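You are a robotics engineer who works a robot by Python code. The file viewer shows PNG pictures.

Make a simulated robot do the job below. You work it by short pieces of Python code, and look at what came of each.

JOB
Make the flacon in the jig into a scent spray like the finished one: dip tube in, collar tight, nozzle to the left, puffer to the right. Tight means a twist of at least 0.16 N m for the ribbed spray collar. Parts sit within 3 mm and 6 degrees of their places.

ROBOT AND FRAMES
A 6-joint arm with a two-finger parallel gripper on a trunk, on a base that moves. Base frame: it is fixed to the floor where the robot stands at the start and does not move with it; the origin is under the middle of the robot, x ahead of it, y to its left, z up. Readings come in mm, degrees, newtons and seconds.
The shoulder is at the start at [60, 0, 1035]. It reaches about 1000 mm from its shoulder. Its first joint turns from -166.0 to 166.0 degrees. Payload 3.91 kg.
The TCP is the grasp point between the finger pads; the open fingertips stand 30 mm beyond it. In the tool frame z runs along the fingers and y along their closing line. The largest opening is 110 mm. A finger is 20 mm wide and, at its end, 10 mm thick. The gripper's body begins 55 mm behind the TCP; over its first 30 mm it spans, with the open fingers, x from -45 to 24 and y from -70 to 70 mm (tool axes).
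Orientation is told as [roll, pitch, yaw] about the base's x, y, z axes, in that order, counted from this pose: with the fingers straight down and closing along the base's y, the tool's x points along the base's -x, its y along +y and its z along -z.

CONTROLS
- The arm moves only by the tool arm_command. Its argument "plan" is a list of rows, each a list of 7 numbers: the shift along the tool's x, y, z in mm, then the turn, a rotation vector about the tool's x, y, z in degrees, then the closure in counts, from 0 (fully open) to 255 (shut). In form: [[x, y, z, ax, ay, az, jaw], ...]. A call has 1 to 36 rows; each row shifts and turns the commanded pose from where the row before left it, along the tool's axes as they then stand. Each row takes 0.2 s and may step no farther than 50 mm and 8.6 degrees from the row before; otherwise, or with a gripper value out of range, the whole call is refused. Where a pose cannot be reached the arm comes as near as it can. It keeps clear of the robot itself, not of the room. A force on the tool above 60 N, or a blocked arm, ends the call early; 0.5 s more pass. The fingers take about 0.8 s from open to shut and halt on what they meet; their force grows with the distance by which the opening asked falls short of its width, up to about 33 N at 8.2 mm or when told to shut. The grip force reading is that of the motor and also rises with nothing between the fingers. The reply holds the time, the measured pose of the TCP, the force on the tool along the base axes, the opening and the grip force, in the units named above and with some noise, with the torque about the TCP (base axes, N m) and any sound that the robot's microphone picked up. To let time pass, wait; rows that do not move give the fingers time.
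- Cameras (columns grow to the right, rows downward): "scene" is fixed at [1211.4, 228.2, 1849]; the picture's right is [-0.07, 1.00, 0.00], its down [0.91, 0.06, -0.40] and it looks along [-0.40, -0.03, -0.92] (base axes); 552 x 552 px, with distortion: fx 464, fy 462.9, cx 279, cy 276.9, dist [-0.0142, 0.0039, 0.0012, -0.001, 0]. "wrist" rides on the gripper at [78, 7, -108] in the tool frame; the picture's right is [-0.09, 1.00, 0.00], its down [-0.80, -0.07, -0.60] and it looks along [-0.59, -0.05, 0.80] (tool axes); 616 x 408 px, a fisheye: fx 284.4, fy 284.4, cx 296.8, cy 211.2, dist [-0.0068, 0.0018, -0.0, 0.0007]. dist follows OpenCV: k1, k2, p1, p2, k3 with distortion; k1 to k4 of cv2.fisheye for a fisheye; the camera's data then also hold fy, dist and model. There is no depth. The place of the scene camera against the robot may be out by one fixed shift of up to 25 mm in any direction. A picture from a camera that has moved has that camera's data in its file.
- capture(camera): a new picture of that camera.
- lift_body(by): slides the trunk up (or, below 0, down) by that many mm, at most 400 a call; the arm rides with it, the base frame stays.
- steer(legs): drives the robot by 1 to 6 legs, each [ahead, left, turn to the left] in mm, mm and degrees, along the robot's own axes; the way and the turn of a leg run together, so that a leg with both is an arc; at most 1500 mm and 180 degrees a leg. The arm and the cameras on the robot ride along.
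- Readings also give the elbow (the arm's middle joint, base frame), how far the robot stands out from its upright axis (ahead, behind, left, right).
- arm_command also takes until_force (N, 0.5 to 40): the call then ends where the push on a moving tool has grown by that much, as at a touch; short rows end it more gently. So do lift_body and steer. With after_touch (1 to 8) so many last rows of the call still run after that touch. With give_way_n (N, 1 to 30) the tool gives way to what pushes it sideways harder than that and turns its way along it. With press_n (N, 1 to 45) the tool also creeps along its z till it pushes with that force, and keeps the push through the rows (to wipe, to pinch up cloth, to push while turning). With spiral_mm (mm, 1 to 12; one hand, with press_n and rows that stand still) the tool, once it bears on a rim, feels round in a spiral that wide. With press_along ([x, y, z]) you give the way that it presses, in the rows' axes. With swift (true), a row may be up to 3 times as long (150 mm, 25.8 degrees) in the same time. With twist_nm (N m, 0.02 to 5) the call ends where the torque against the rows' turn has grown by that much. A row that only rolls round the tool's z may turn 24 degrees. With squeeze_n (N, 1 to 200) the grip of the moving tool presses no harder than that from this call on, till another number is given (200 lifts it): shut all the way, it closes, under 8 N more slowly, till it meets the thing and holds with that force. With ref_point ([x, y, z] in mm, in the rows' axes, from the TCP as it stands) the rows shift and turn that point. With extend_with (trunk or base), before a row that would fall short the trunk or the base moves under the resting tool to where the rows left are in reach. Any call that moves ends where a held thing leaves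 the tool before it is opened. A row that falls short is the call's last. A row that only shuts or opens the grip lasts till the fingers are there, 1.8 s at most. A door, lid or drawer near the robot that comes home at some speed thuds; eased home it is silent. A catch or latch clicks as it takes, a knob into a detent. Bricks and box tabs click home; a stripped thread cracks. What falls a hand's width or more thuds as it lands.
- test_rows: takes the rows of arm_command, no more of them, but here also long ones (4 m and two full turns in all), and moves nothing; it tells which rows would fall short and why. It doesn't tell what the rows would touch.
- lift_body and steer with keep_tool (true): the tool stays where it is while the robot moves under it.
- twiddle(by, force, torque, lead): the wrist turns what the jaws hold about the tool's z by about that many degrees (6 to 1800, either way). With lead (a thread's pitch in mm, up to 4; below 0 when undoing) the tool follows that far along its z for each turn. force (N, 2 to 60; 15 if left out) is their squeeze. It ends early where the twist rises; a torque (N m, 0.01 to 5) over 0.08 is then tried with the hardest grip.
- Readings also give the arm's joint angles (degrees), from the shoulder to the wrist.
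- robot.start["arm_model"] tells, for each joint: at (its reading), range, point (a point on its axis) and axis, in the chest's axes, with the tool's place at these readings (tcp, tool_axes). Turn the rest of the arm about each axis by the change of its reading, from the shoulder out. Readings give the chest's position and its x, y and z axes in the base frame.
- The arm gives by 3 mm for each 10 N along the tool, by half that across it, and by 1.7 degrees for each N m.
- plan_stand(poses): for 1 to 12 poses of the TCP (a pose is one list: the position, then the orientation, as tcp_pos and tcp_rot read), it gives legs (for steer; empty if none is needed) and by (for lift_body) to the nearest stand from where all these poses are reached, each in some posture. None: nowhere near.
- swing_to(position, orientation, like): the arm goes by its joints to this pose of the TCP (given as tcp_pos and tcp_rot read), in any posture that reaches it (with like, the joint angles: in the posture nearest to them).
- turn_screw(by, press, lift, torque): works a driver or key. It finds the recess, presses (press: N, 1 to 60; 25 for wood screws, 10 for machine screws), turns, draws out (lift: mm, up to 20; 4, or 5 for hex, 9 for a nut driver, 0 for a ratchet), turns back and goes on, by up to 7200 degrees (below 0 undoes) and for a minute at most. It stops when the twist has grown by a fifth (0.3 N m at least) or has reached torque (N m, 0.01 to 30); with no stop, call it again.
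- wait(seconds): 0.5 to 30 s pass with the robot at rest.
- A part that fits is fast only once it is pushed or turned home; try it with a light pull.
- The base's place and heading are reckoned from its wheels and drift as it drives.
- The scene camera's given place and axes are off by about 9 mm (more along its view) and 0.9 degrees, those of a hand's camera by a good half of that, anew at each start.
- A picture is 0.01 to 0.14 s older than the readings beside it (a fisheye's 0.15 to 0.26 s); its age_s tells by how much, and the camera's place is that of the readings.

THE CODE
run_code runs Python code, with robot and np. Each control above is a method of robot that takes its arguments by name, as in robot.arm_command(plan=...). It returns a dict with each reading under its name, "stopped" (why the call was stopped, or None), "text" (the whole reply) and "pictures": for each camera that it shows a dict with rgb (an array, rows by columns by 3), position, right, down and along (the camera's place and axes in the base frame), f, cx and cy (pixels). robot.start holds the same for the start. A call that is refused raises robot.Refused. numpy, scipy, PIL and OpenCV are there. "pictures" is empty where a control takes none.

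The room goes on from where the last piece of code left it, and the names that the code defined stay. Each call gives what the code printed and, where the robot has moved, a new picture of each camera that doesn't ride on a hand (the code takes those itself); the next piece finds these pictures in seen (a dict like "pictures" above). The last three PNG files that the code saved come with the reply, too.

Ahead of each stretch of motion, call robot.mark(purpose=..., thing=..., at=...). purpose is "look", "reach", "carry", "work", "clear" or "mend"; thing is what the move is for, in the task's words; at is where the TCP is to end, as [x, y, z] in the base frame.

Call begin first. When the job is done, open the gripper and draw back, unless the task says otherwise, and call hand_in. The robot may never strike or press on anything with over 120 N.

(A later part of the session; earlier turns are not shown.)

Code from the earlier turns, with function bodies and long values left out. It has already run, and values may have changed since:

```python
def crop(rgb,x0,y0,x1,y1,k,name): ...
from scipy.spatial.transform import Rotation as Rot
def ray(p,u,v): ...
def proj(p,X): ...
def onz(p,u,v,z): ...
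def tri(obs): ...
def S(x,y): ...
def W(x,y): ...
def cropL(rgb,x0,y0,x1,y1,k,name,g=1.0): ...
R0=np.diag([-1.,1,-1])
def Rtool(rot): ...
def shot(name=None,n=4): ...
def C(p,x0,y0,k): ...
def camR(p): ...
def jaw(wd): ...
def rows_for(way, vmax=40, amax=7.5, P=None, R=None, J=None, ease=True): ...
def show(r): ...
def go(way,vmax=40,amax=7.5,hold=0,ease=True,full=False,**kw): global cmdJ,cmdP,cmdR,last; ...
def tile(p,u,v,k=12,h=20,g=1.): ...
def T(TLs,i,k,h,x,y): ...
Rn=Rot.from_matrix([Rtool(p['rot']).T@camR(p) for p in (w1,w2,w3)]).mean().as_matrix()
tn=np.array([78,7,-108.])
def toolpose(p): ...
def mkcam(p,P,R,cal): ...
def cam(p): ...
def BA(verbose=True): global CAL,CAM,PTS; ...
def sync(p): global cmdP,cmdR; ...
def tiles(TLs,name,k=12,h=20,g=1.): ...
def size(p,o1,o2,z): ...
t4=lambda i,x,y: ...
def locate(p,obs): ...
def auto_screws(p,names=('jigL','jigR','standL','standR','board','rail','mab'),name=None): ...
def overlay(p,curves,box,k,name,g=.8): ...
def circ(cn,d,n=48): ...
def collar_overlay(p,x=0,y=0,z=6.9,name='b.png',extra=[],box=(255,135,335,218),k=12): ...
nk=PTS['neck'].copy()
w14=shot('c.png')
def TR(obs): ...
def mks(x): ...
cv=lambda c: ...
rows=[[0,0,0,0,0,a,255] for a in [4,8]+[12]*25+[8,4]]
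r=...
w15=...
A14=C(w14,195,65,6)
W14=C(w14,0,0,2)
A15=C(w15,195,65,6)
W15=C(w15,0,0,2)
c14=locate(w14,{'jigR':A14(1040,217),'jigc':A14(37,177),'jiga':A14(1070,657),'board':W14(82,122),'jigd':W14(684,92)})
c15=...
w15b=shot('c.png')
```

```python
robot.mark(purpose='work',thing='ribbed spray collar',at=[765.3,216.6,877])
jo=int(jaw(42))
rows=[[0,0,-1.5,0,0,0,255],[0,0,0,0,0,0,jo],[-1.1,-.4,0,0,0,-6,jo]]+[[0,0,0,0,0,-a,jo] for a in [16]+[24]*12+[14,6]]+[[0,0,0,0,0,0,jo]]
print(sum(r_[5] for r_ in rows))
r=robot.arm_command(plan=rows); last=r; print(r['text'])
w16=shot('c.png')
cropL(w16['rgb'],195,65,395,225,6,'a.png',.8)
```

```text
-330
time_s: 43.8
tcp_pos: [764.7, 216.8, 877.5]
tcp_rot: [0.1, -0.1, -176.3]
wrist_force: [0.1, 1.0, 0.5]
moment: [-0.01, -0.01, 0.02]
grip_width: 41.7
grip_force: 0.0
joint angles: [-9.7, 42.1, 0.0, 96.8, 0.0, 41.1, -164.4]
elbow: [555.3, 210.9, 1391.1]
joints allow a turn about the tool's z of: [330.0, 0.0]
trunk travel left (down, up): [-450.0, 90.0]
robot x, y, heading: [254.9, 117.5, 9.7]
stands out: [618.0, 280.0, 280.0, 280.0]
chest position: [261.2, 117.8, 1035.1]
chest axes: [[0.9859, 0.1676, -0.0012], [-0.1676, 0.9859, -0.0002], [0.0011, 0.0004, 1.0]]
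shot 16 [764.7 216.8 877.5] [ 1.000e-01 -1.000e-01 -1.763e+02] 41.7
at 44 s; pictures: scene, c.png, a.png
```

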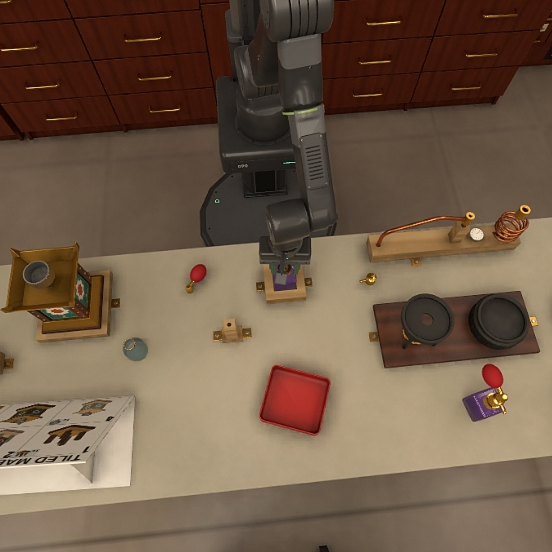

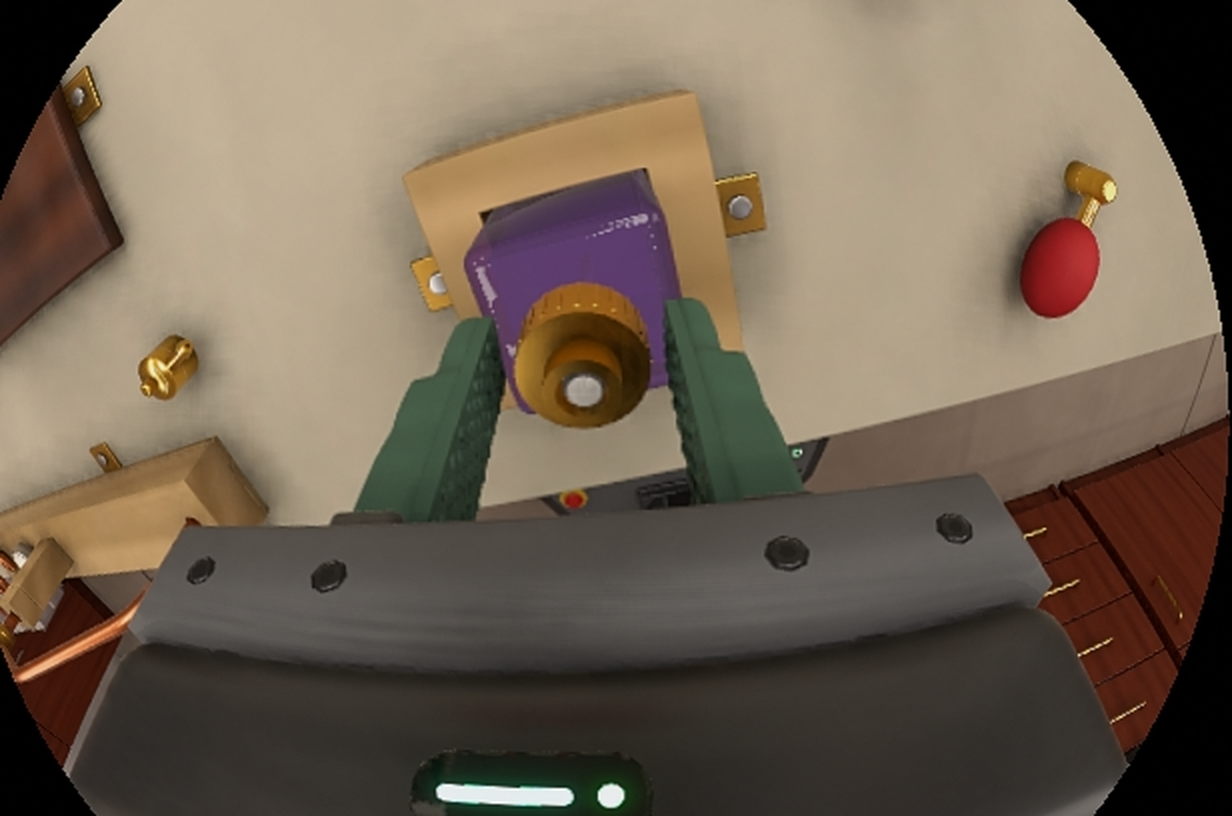

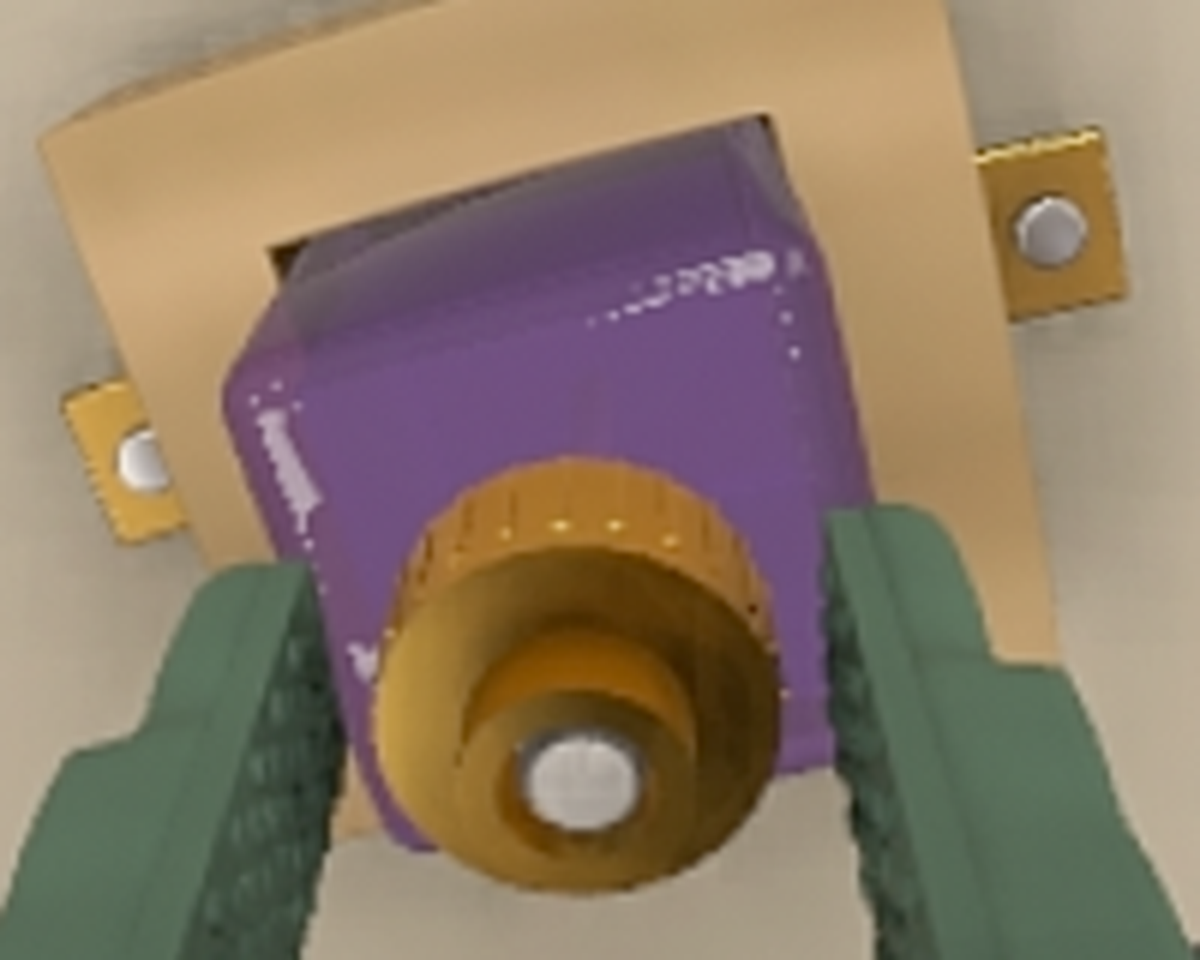

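```python
r=robot.arm_command(plan=[[0,.2,0,0,0,0,255]],squeeze_n=12); show(r)
rows=[[0,0,0,0,0,a,255] for a in [4,8]+[11]*28+[6,3]]
print(sum(r_[5] for r_ in rows))
r=robot.arm_command(plan=rows,press_n=3,twist_nm=0.09); last=r; print(r['text'])
w17=shot('c.png')
cropL(w17['rgb'],195,65,395,225,6,'a.png',.8)
```

```text
{'time_s': 45.4, 'stopped': None, 'tcp_pos': [764.1, 215.6, 877.5], 'tcp_rot': [0.2, 0.0, -176.3], 'wrist_force': [0.5, -1.2, 3.1], 'moment': [0.04, -0.01, 0.01], 'grip_width': 30.9, 'grip_force': 9.3}
329
time_s: 52.2
tcp_pos: [765.4, 216.4, 875.1]
tcp_rot: [-0.1, 0.1, -145.4]
wrist_force: [0.3, 1.7, 4.7]
moment: [0.03, -0.06, 0.05]
grip_width: 30.9
grip_force: 9.5
joint angles: [-9.5, 42.3, 0.0, 97.0, 0.2, 40.6, 164.4]
elbow: [556.3, 214.5, 1386.2]
joints allow a turn about the tool's z of: [0.0, -330.0]
trunk travel left (down, up): [-450.0, 90.0]
robot x, y, heading: [254.9, 117.5, 9.8]
stands out: [614.0, 280.0, 280.0, 280.0]
chest position: [260.9, 118.0, 1035.2]
chest axes: [[0.9858, 0.1677, -0.0009], [-0.1677, 0.9858, -0.0004], [0.0009, 0.0005, 1.0]]
shot 17 [765.4 216.4 875.1] [-1.000e-01  1.000e-01 -1.454e+02] 30.9
at 52 s; pictures: scene, c.png, a.png
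```

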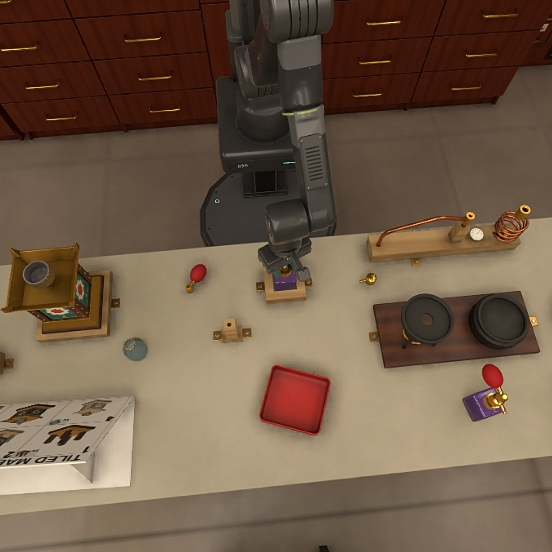

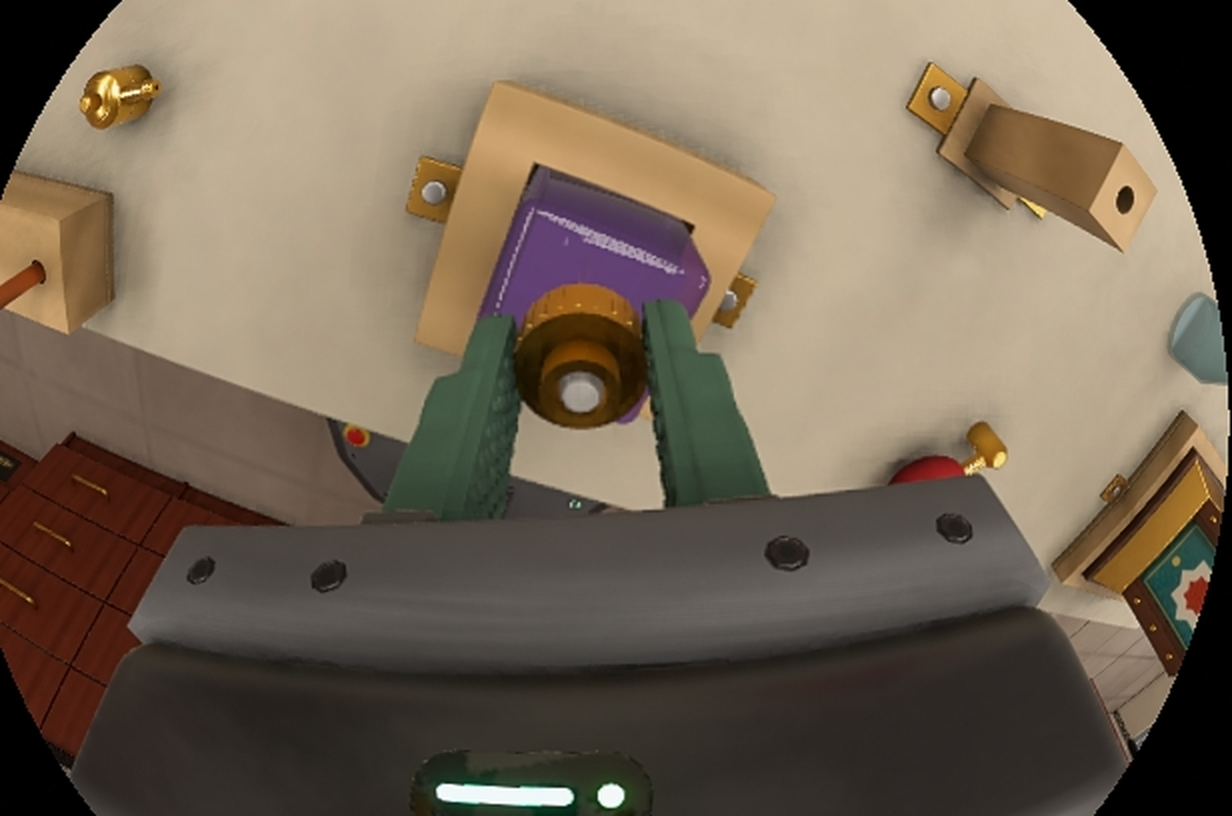

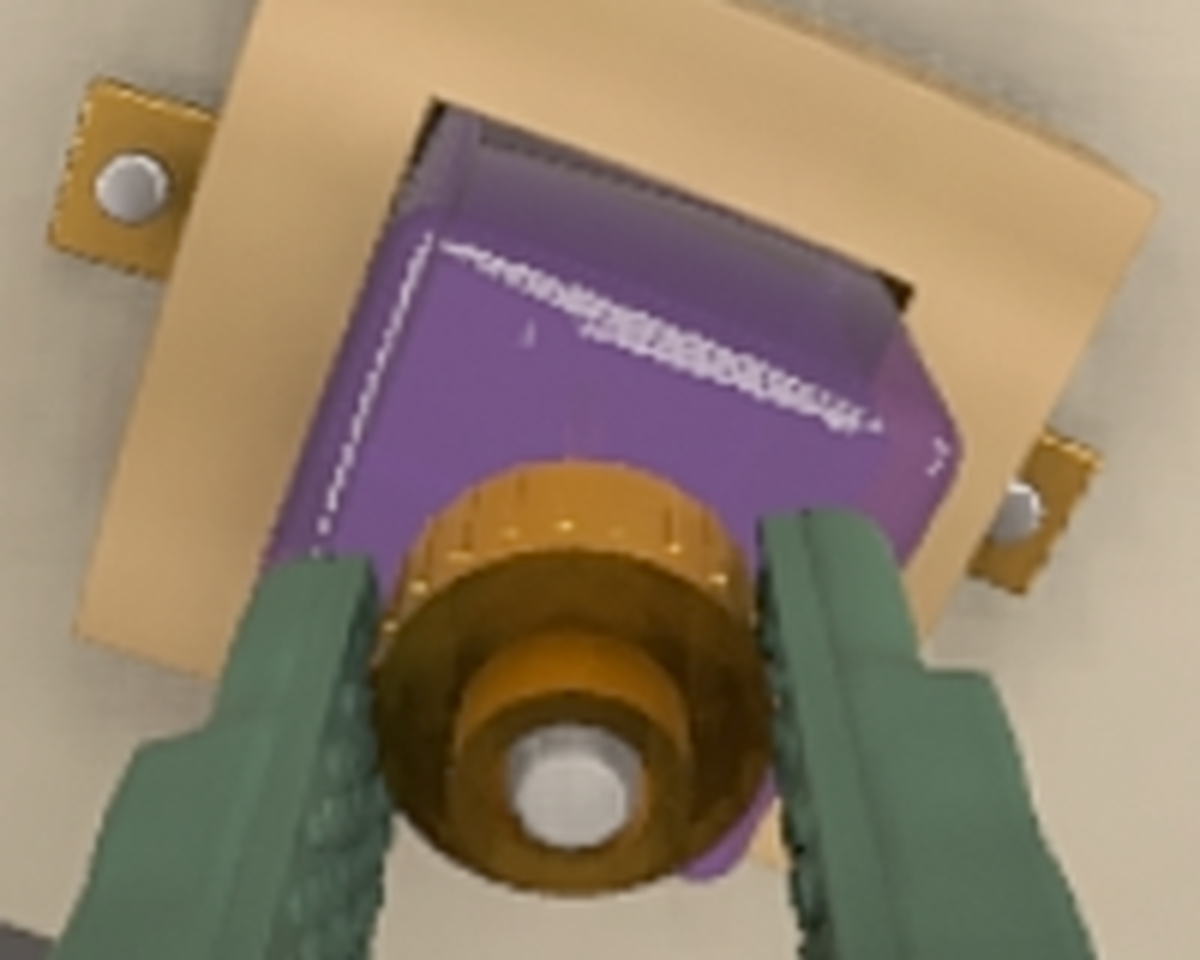

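```python
r=robot.wait(seconds=0.6); last=r; print(r['text'])
w18=shot('c.png')
```

```text
time_s: 52.8
tcp_pos: [765.4, 216.4, 875.1]
tcp_rot: [-0.1, 0.1, -145.4]
wrist_force: [-0.3, 1.6, 4.1]
mean force: [0.03, 1.92, 4.64]
moment: [0.01, 0.0, 0.02]
grip_width: 30.9
grip_force: 9.5
joint angles: [-9.5, 42.3, 0.0, 96.9, 0.2, 40.6, 164.4]
elbow: [556.3, 214.5, 1386.2]
trunk travel left (down, up): [-450.0, 90.0]
robot x, y, heading: [254.9, 117.5, 9.8]
stands out: [614.0, 280.0, 280.0, 280.0]
chest position: [260.9, 118.0, 1035.1]
chest axes: [[0.9858, 0.1677, -0.001], [-0.1677, 0.9858, -0.0004], [0.0009, 0.0005, 1.0]]
shot 18 [765.4 216.4 875.1] [-1.000e-01  1.000e-01 -1.454e+02] 30.9
at 53 s; pictures: scene, c.png
```

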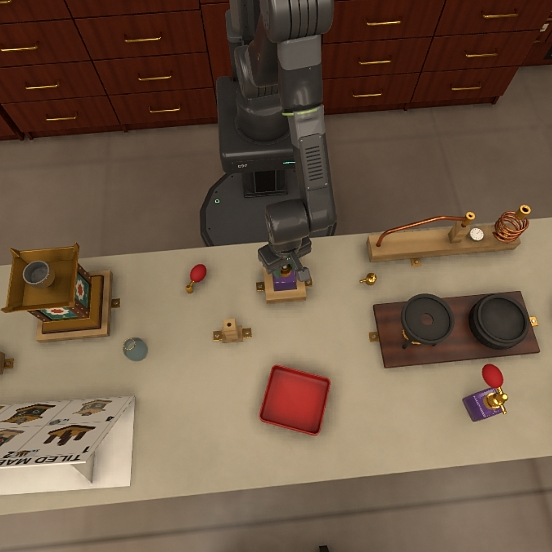

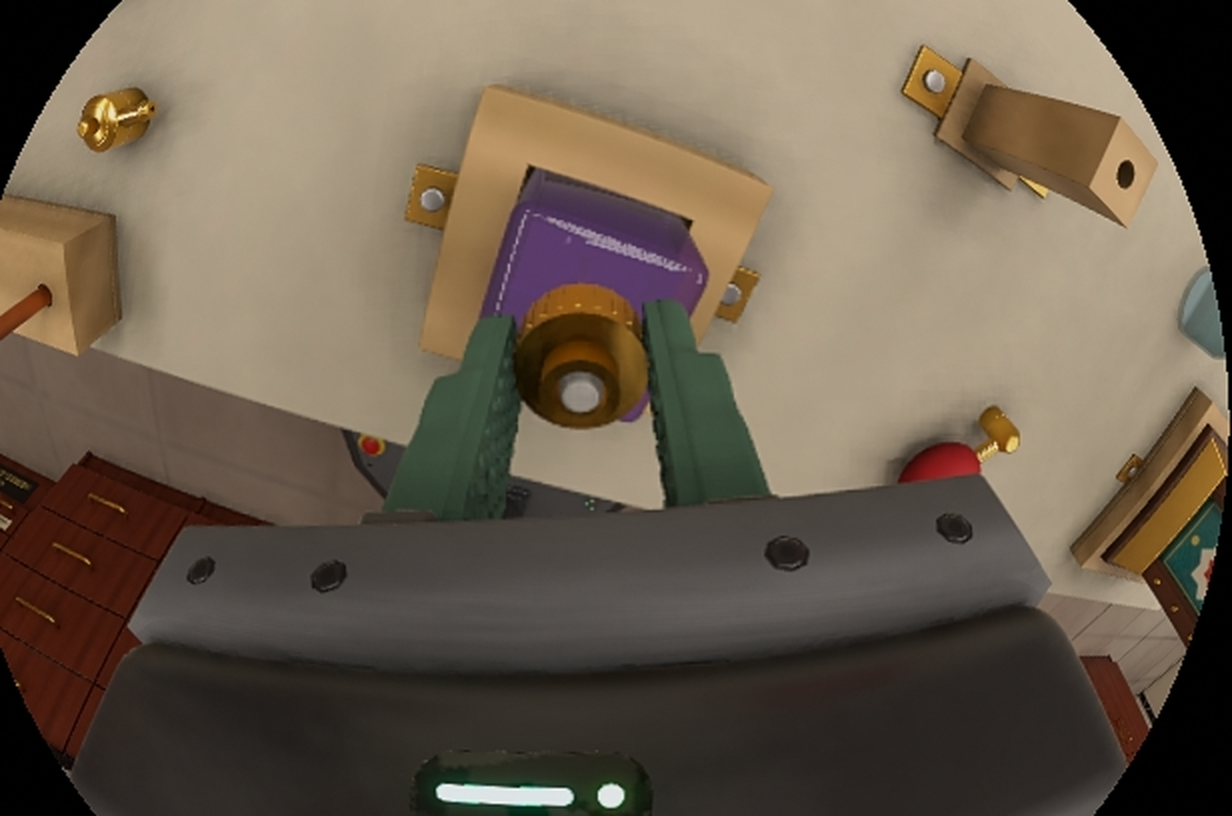

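```python
robot.mark(purpose='work',thing='ribbed spray collar',at=[765.3,216.6,873])
rows=[[0,0,-1.2,0,0,0,255],[0,0,0,0,0,0,jo],[0,0,0,0,0,-6,jo]]+[[0,0,0,0,0,-a,jo] for a in [16]+[24]*11+[14,6]]+[[0,0,0,0,0,0,255]]
print(sum(r_[5] for r_ in rows))
r=robot.arm_command(plan=rows,squeeze_n=12); last=r; show(r)
rows=[[0,0,0,0,0,a,255] for a in [4,7]+[9]*32+[5,2]]
print(sum(r_[5] for r_ in rows))
r=robot.arm_command(plan=rows,press_n=3,twist_nm=0.09); last=r; print(r['text'])
w19=shot('c.png')
cropL(w19['rgb'],195,65,395,225,6,'a.png',.8)
```

```text
-306
{'time_s': 58.4, 'stopped': None, 'tcp_pos': [765.1, 216.9, 875.1], 'tcp_rot': [0.2, 0.0, 160.5], 'wrist_force': [-0.2, 0.8, -0.9], 'moment': [-0.01, -0.06, -0.01], 'grip_width': 31.5, 'grip_force': 9.4}
306
time_s: 66.3
tcp_pos: [764.7, 215.9, 874.1]
tcp_rot: [0.0, 0.0, -145.4]
wrist_force: [-2.1, -0.5, 3.4]
moment: [0.0, 0.03, 0.02]
grip_width: 31.3
grip_force: 9.8
joint angles: [-9.6, 42.6, 0.0, 96.9, 0.0, 40.5, 164.7]
elbow: [558.2, 212.3, 1386.6]
joints allow a turn about the tool's z of: [0.0, -330.0]
trunk travel left (down, up): [-450.0, 90.0]
robot x, y, heading: [254.9, 117.5, 9.7]
stands out: [615.0, 280.0, 280.0, 280.0]
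chest position: [261.0, 117.7, 1035.1]
chest axes: [[0.9859, 0.1676, -0.001], [-0.1676, 0.9859, -0.0001], [0.0009, 0.0003, 1.0]]
shot 19 [764.7 215.9 874.1] [   0.     0.  -145.4] 31.3
at 66 s; pictures: scene, c.png, a.png
```

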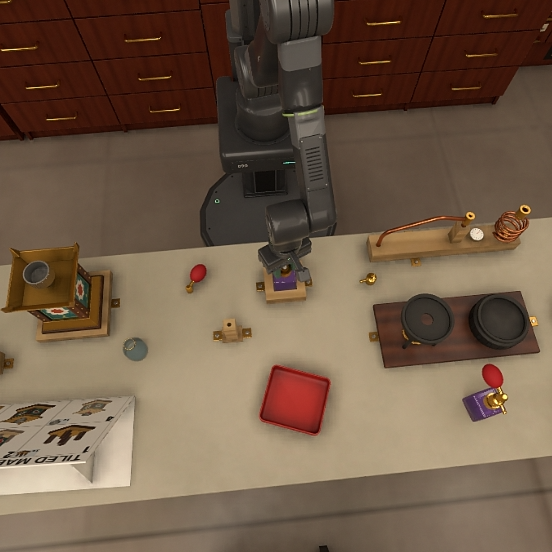

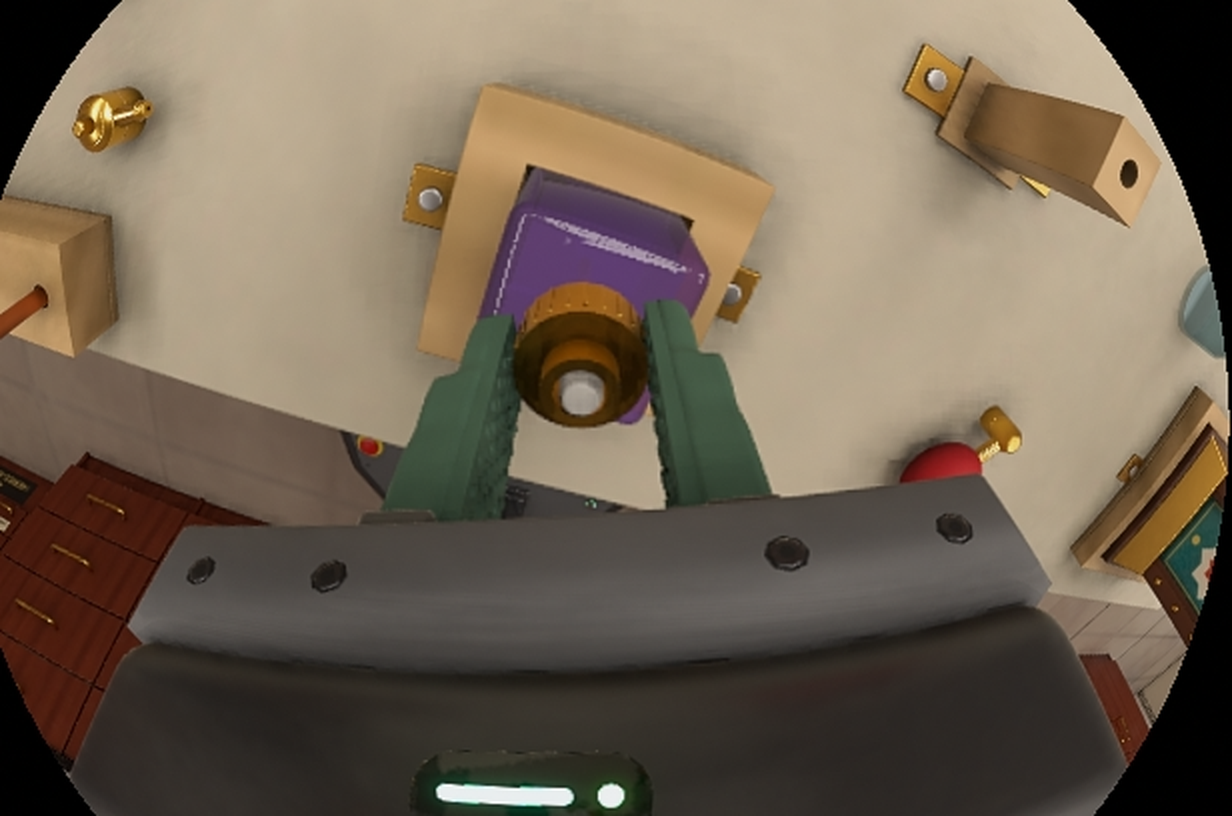

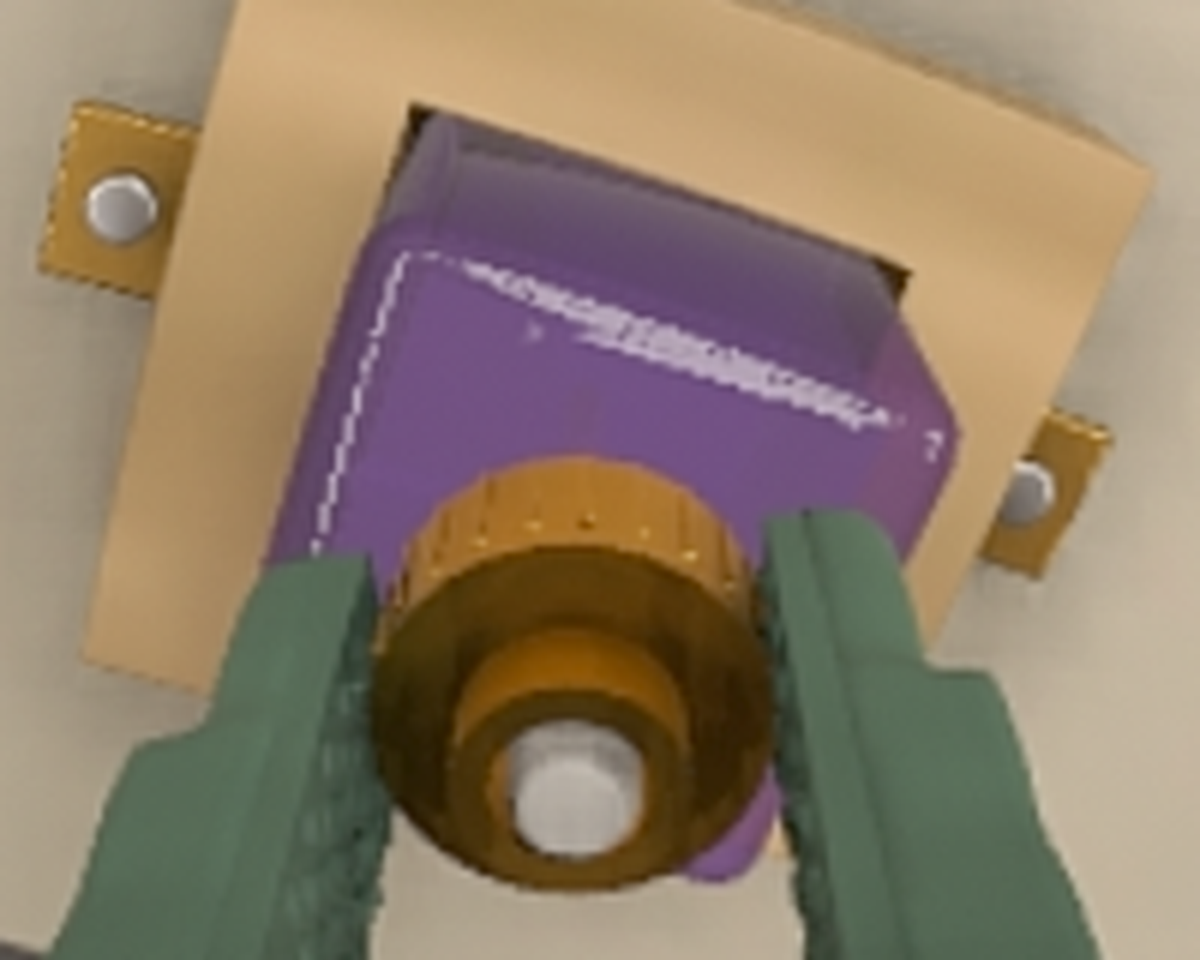

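```python
A19=C(w19,195,65,6);W19=C(w19,0,0,2)
c19=locate(w19,{'jigL':A19(122,207),'jigd':A19(1155,174),'jigb':A19(81,657),'standL':W19(936,79),'st1':W19(1129,226),'st3':W19(1125,115)})
cropL(w18['rgb'],195,65,395,225,6,'a.png',.8)
def collar_base(p,z,name,xy=None):
    c=cam(p); o=np.array([*(nk[:2] if xy is None else xy),z])
    overlay(p,[(c,circ(o,32),(0,255,255)),(c,circ(o+[0,0,17],32),(0,255,0)),(c,circ(o+[0,0,17],18.2),(255,0,0)),(c,circ(o+[0,0,26],18.2),(255,0,0)),(c,circ([o[0],o[1],869.5],8.6),(0,0,255))],(250,130,335,220),11,name)
collar_base(w19,842,'b.png')
```

```text
d [ 0.45 -0.22 -0.99  0.04  0.02 -0.06] res [-0.2 -0.2  0.2 -0.2  0.1  0.1  0.   0.   0.3  0.1 -0.8  0.2]
P [764.71 215.79 873.18] [-7.0000e-02 -8.0000e-02 -1.4553e+02]
at 66 s; pictures: a.png, b.png
```

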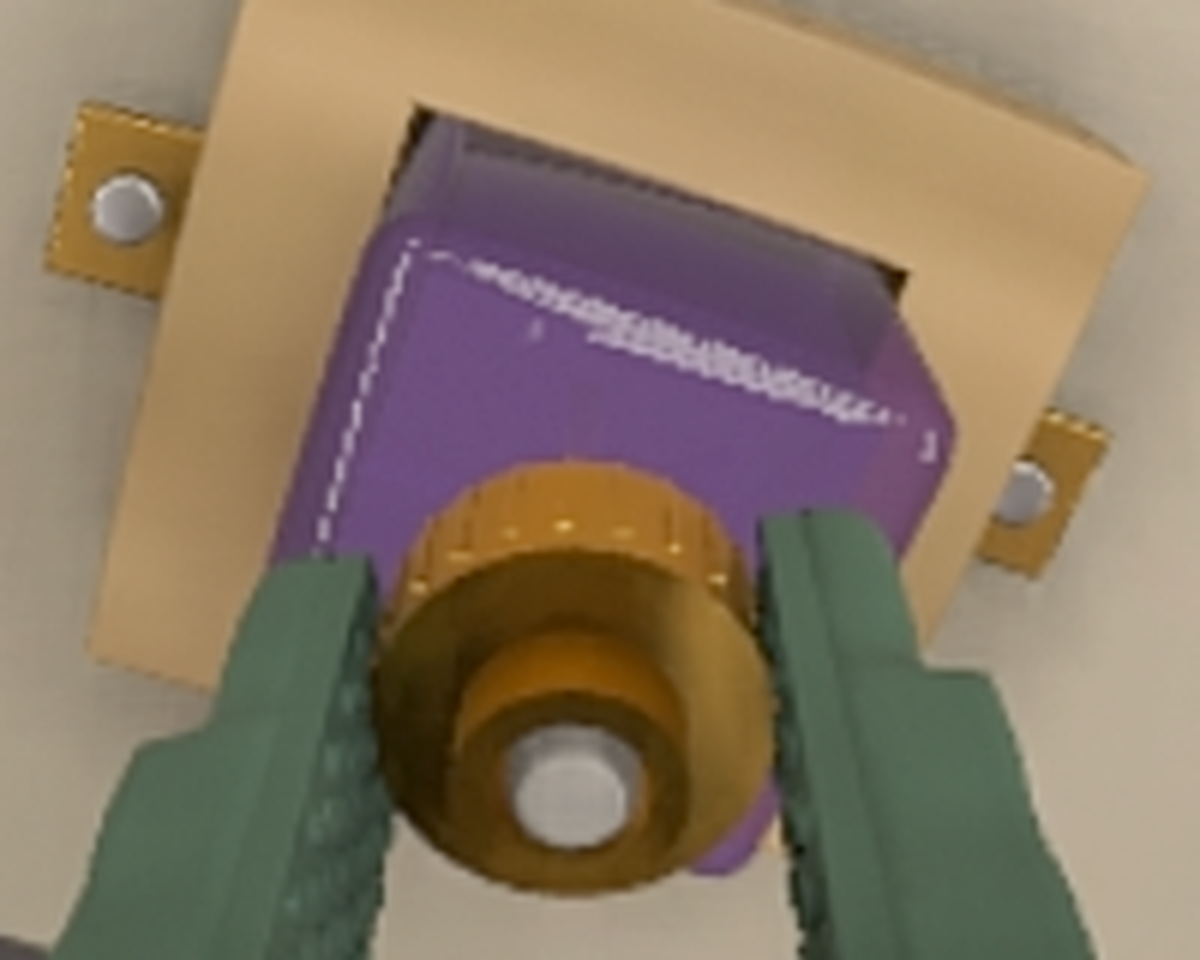

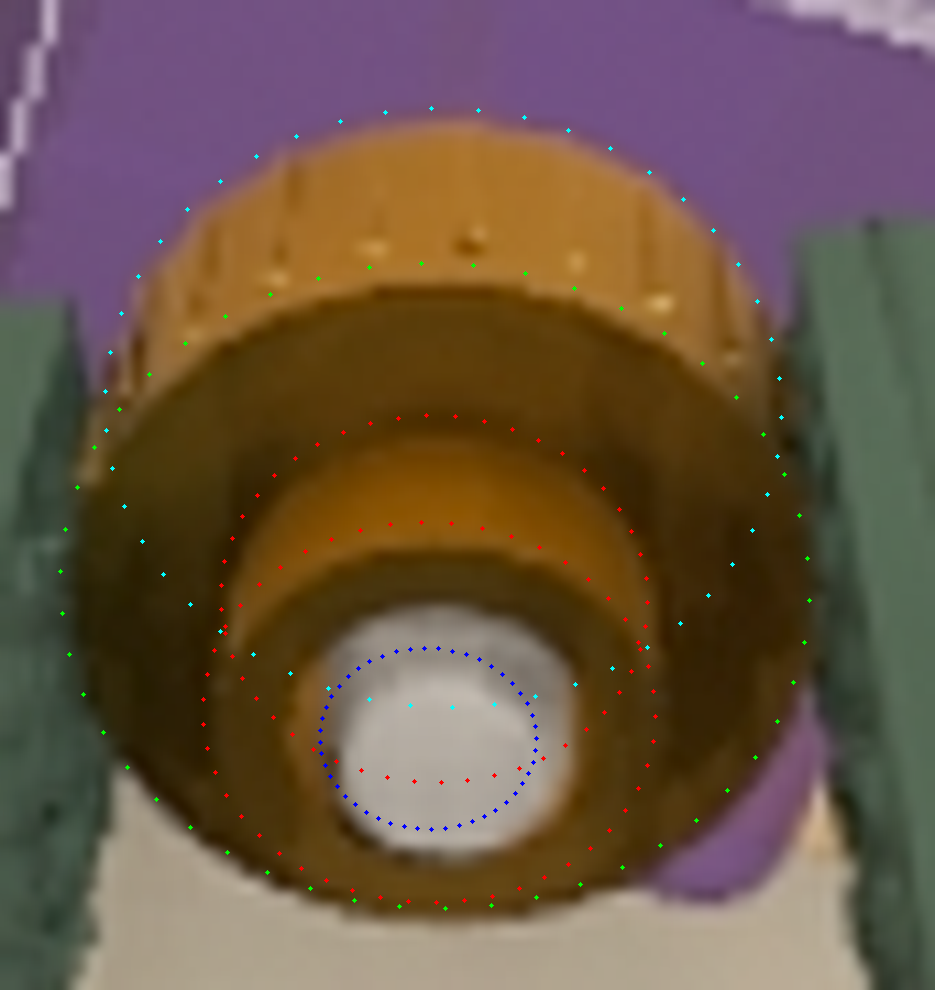

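```python
robot.mark(purpose='work',thing='ribbed spray collar',at=[765.0,216.3,872])
rows=[[0,0,-1.0,0,0,0,255],[0,0,0,0,0,0,jo],[0,0,0,0,0,-6,jo]]+[[0,0,0,0,0,-a,jo] for a in [16]+[24]*10+[14,6]]+[[0,0,0,0,0,0,255]]
print(sum(r_[5] for r_ in rows))
r=robot.arm_command(plan=rows,squeeze_n=12); last=r; show(r)
rows=[[0,0,0,0,0,a,255] for a in [4,7]+[8]*33+[5]]
print(sum(r_[5] for r_ in rows))
r=robot.arm_command(plan=rows,press_n=3,twist_nm=0.09); last=r; print(r['text'])
w20=shot('c.png')
cropL(w20['rgb'],195,65,395,225,6,'a.png',.8)
```

```text
-282
{'time_s': 71.9, 'stopped': None, 'tcp_pos': [765.6, 215.9, 874.3], 'tcp_rot': [0.0, 0.0, 136.7], 'wrist_force': [0.9, -0.7, 1.7], 'moment': [0.0, -0.03, 0.0], 'grip_width': 31.7, 'grip_force': 9.8}
280
time_s: 76.0
tcp_pos: [765.5, 216.7, 874.0]
tcp_rot: [-0.1, 0.0, 9.9]
wrist_force: [-1.6, -0.2, -0.3]
moment: [0.02, 0.02, -0.05]
grip_width: 31.5
grip_force: 9.7
joint angles: [-9.7, 42.6, 0.0, 96.9, -0.1, 40.5, 9.5]
elbow: [557.1, 209.8, 1385.8]
joints allow a turn about the tool's z of: [160.0, -180.0]
trunk travel left (down, up): [-450.0, 90.0]
robot x, y, heading: [254.9, 117.5, 9.7]
stands out: [561.0, 280.0, 280.0, 280.0]
chest position: [261.2, 117.8, 1035.0]
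chest axes: [[0.9859, 0.1674, -0.0012], [-0.1674, 0.9859, -0.0002], [0.0011, 0.0004, 1.0]]
stopped in row 18: the torque grew by the amount asked; the commanded pose is now the measured one
shot 20 [765.5 216.7 874. ] [-0.1  0.   9.9] 31.5
at 76 s; pictures: scene, c.png, a.png
```

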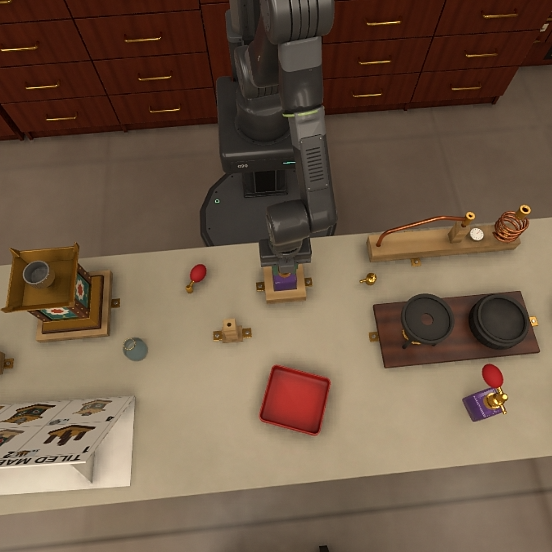

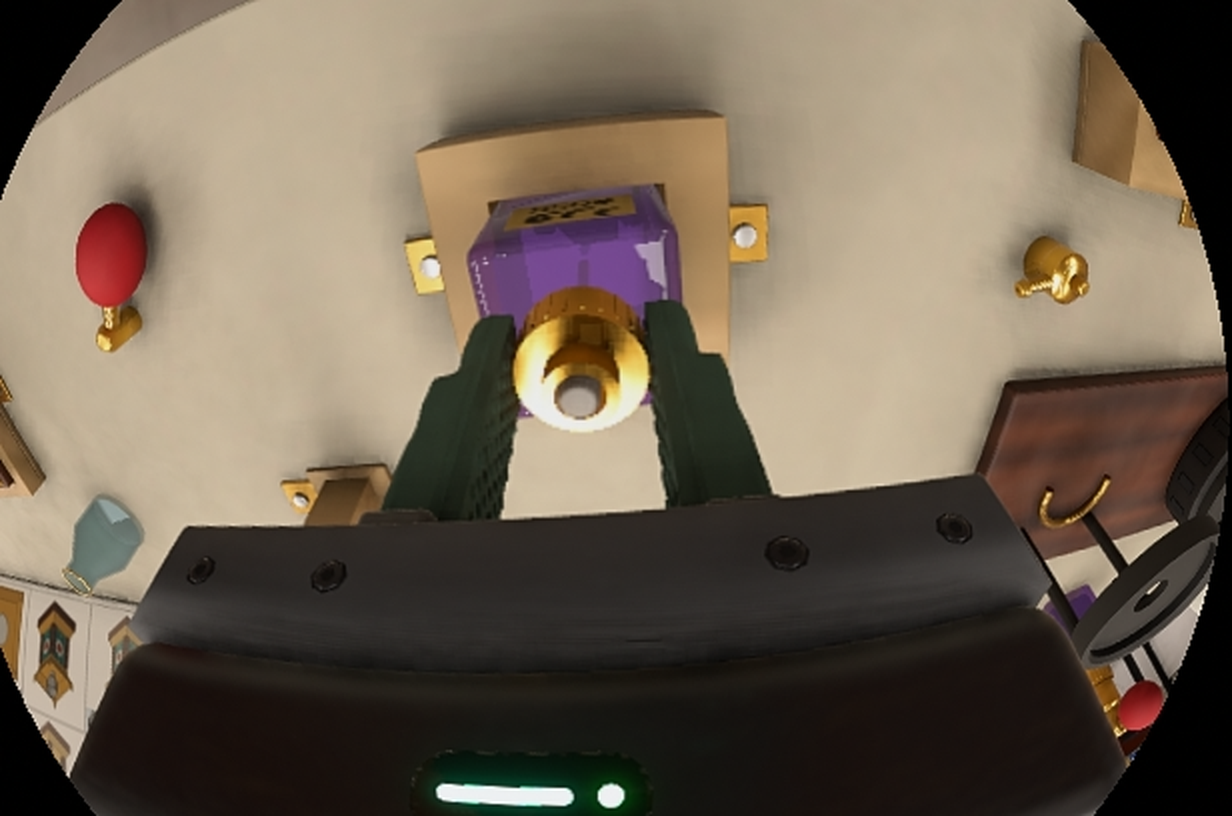

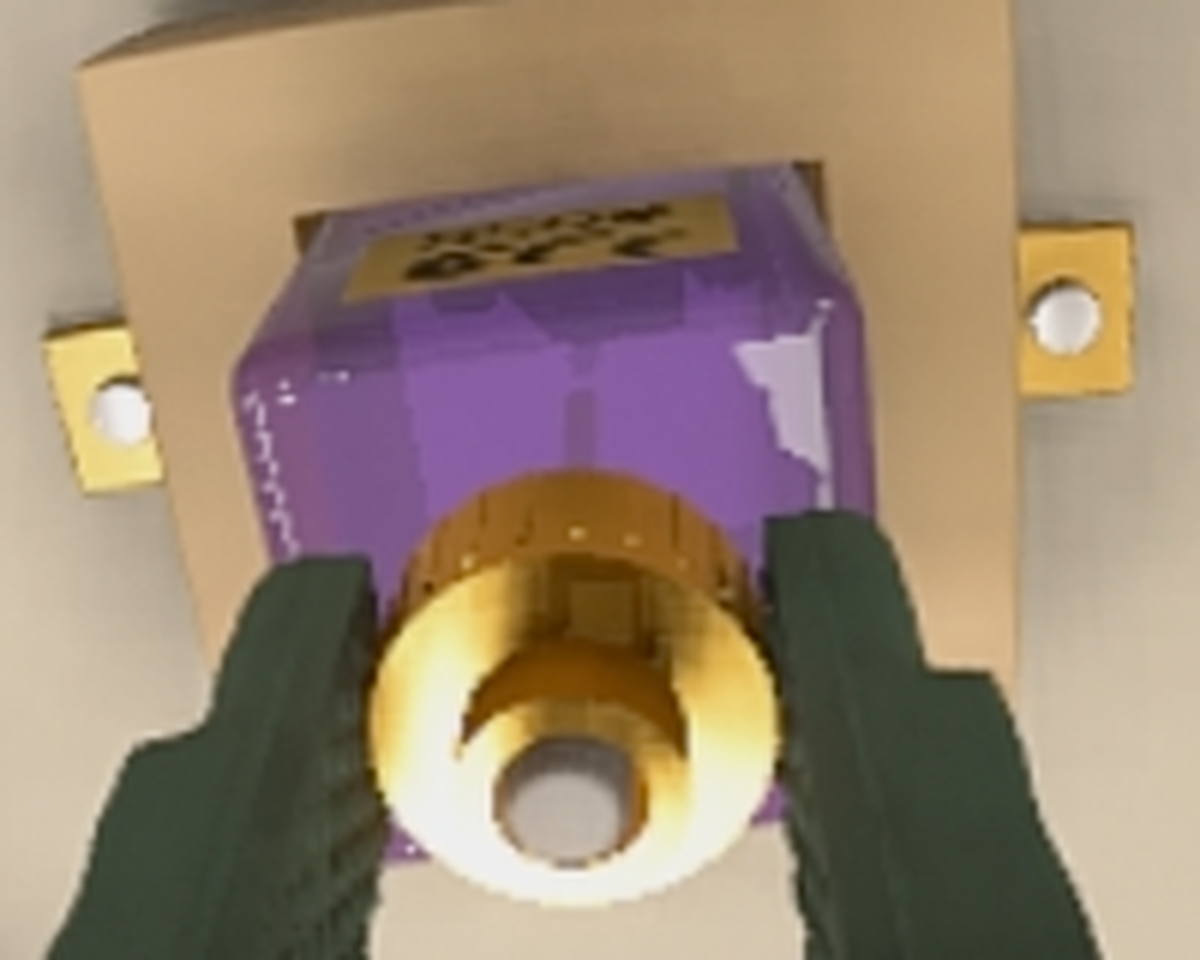

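```python
robot.mark(purpose='work',thing='ribbed spray collar',at=[765.2,216.5,873])
r=robot.arm_command(plan=[[0,0,0,0,0,0,255]]*2,squeeze_n=33); show(r)
r=robot.arm_command(plan=[[0,0,.007,0,0,1,255]]*12,twist_nm=0.24); last=r; print(r['text'])
```

```text
{'time_s': 76.6, 'stopped': None, 'tcp_pos': [765.5, 216.5, 874.1], 'tcp_rot': [0.0, 0.0, 9.9], 'wrist_force': [0.4, 1.4, -0.2], 'moment': [0.1, -0.02, -0.03], 'grip_width': 30.7, 'grip_force': 31.7}
time_s: 78.5
tcp_pos: [765.3, 216.9, 874.0]
tcp_rot: [-0.1, 0.1, 5.2]
wrist_force: [0.7, -0.2, 0.3]
moment: [0.0, -0.06, -0.02]
grip_width: 30.7
grip_force: 31.1
joint angles: [-9.7, 42.6, 0.0, 97.0, -0.1, 40.5, 14.2]
elbow: [557.1, 209.8, 1385.8]
joints allow a turn about the tool's z of: [150.0, -180.0]
trunk travel left (down, up): [-450.0, 90.0]
robot x, y, heading: [254.9, 117.5, 9.7]
stands out: [561.0, 280.0, 280.0, 280.0]
chest position: [261.3, 117.8, 1035.1]
chest axes: [[0.9859, 0.1675, -0.0013], [-0.1675, 0.9859, -0.0002], [0.0013, 0.0004, 1.0]]
stopped in row 6: the torque grew by the amount asked; the commanded pose is now the measured one
at 78 s; pictures: scene
```

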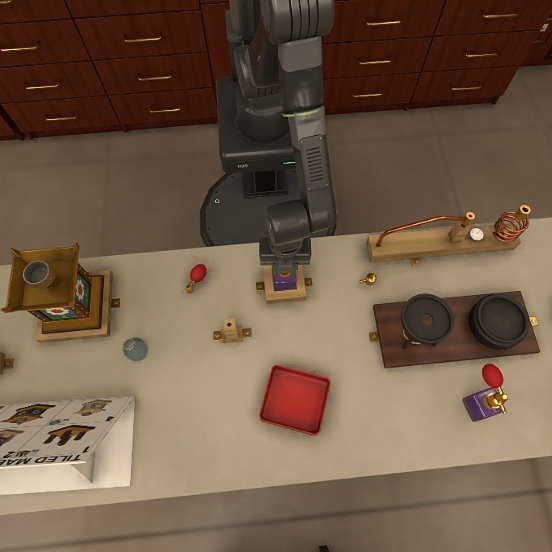

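```python
r=robot.arm_command(plan=[[0,0,0,0,0,.5,255]]*2+[[0,0,0,0,0,0,255]]*2); last=r; print(r['text'])
for _ in range(3):
    r=robot.wait(seconds=.5); print(r['moment'],r['tcp_rot'])
last=r
```

```text
time_s: 79.4
tcp_pos: [765.3, 216.9, 874.0]
tcp_rot: [-0.1, 0.1, 4.5]
wrist_force: [1.4, -0.8, -0.8]
mean force: [0.57, -1.38, -0.02]
moment: [-0.01, 0.02, 0.21]
grip_width: 30.7
grip_force: 30.9
joint angles: [-9.7, 42.6, 0.0, 97.0, -0.1, 40.5, 15.0]
elbow: [557.1, 209.8, 1385.8]
joints allow a turn about the tool's z of: [150.0, -180.0]
trunk travel left (down, up): [-450.0, 90.0]
robot x, y, heading: [254.9, 117.5, 9.7]
stands out: [562.0, 280.0, 280.0, 280.0]
chest position: [261.4, 117.7, 1035.1]
chest axes: [[0.9859, 0.1676, -0.0013], [-0.1676, 0.9859, -0.0001], [0.0013, 0.0003, 1.0]]
[-0.02, -0.06, 0.13] [-0.1, 0.1, 4.2]
[-0.01, -0.02, 0.1] [-0.1, 0.1, 4.2]
[0.0, -0.03, 0.11] [-0.1, 0.1, 4.2]
at 81 s; pictures: scene
```

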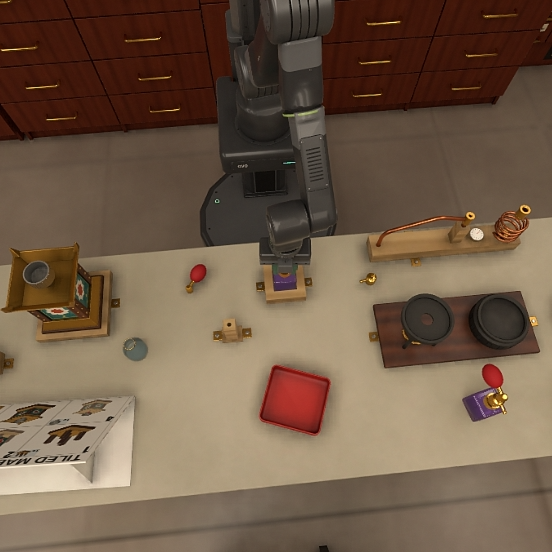

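```python
r=robot.arm_command(plan=[[0,0,0,0,0,.5,255]]*4,twist_nm=0.22); last=r; show(r)
for _ in range(3):
    r=robot.wait(seconds=.5); print(r['moment'],r['tcp_rot'],r['joint angles'][-1])
last=r
w21=shot('c.png')
cropL(w21['rgb'],195,65,395,225,6,'a.png',.8)
```

```text
{'time_s': 82.6, 'stopped': 'stopped in row 4: the torque grew by the amount asked; the commanded pose is now the measured one', 'tcp_pos': [765.3, 216.9, 874.0], 'tcp_rot': [-0.1, 0.2, 3.0], 'wrist_force': [1.6, -0.9, 0.2], 'moment': [0.01, -0.07, 0.01], 'grip_width': 30.7, 'grip_force': 31.0}
[0.01, -0.01, -0.01] [-0.1, 0.2, 3.0] 16.5
[0.02, -0.04, 0.0] [-0.1, 0.2, 3.0] 16.5
[-0.01, -0.02, -0.03] [-0.1, 0.2, 3.0] 16.5
shot 21 [765.3 216.9 874. ] [-0.1  0.2  3. ] 30.7
at 84 s; pictures: scene, c.png, a.png
```

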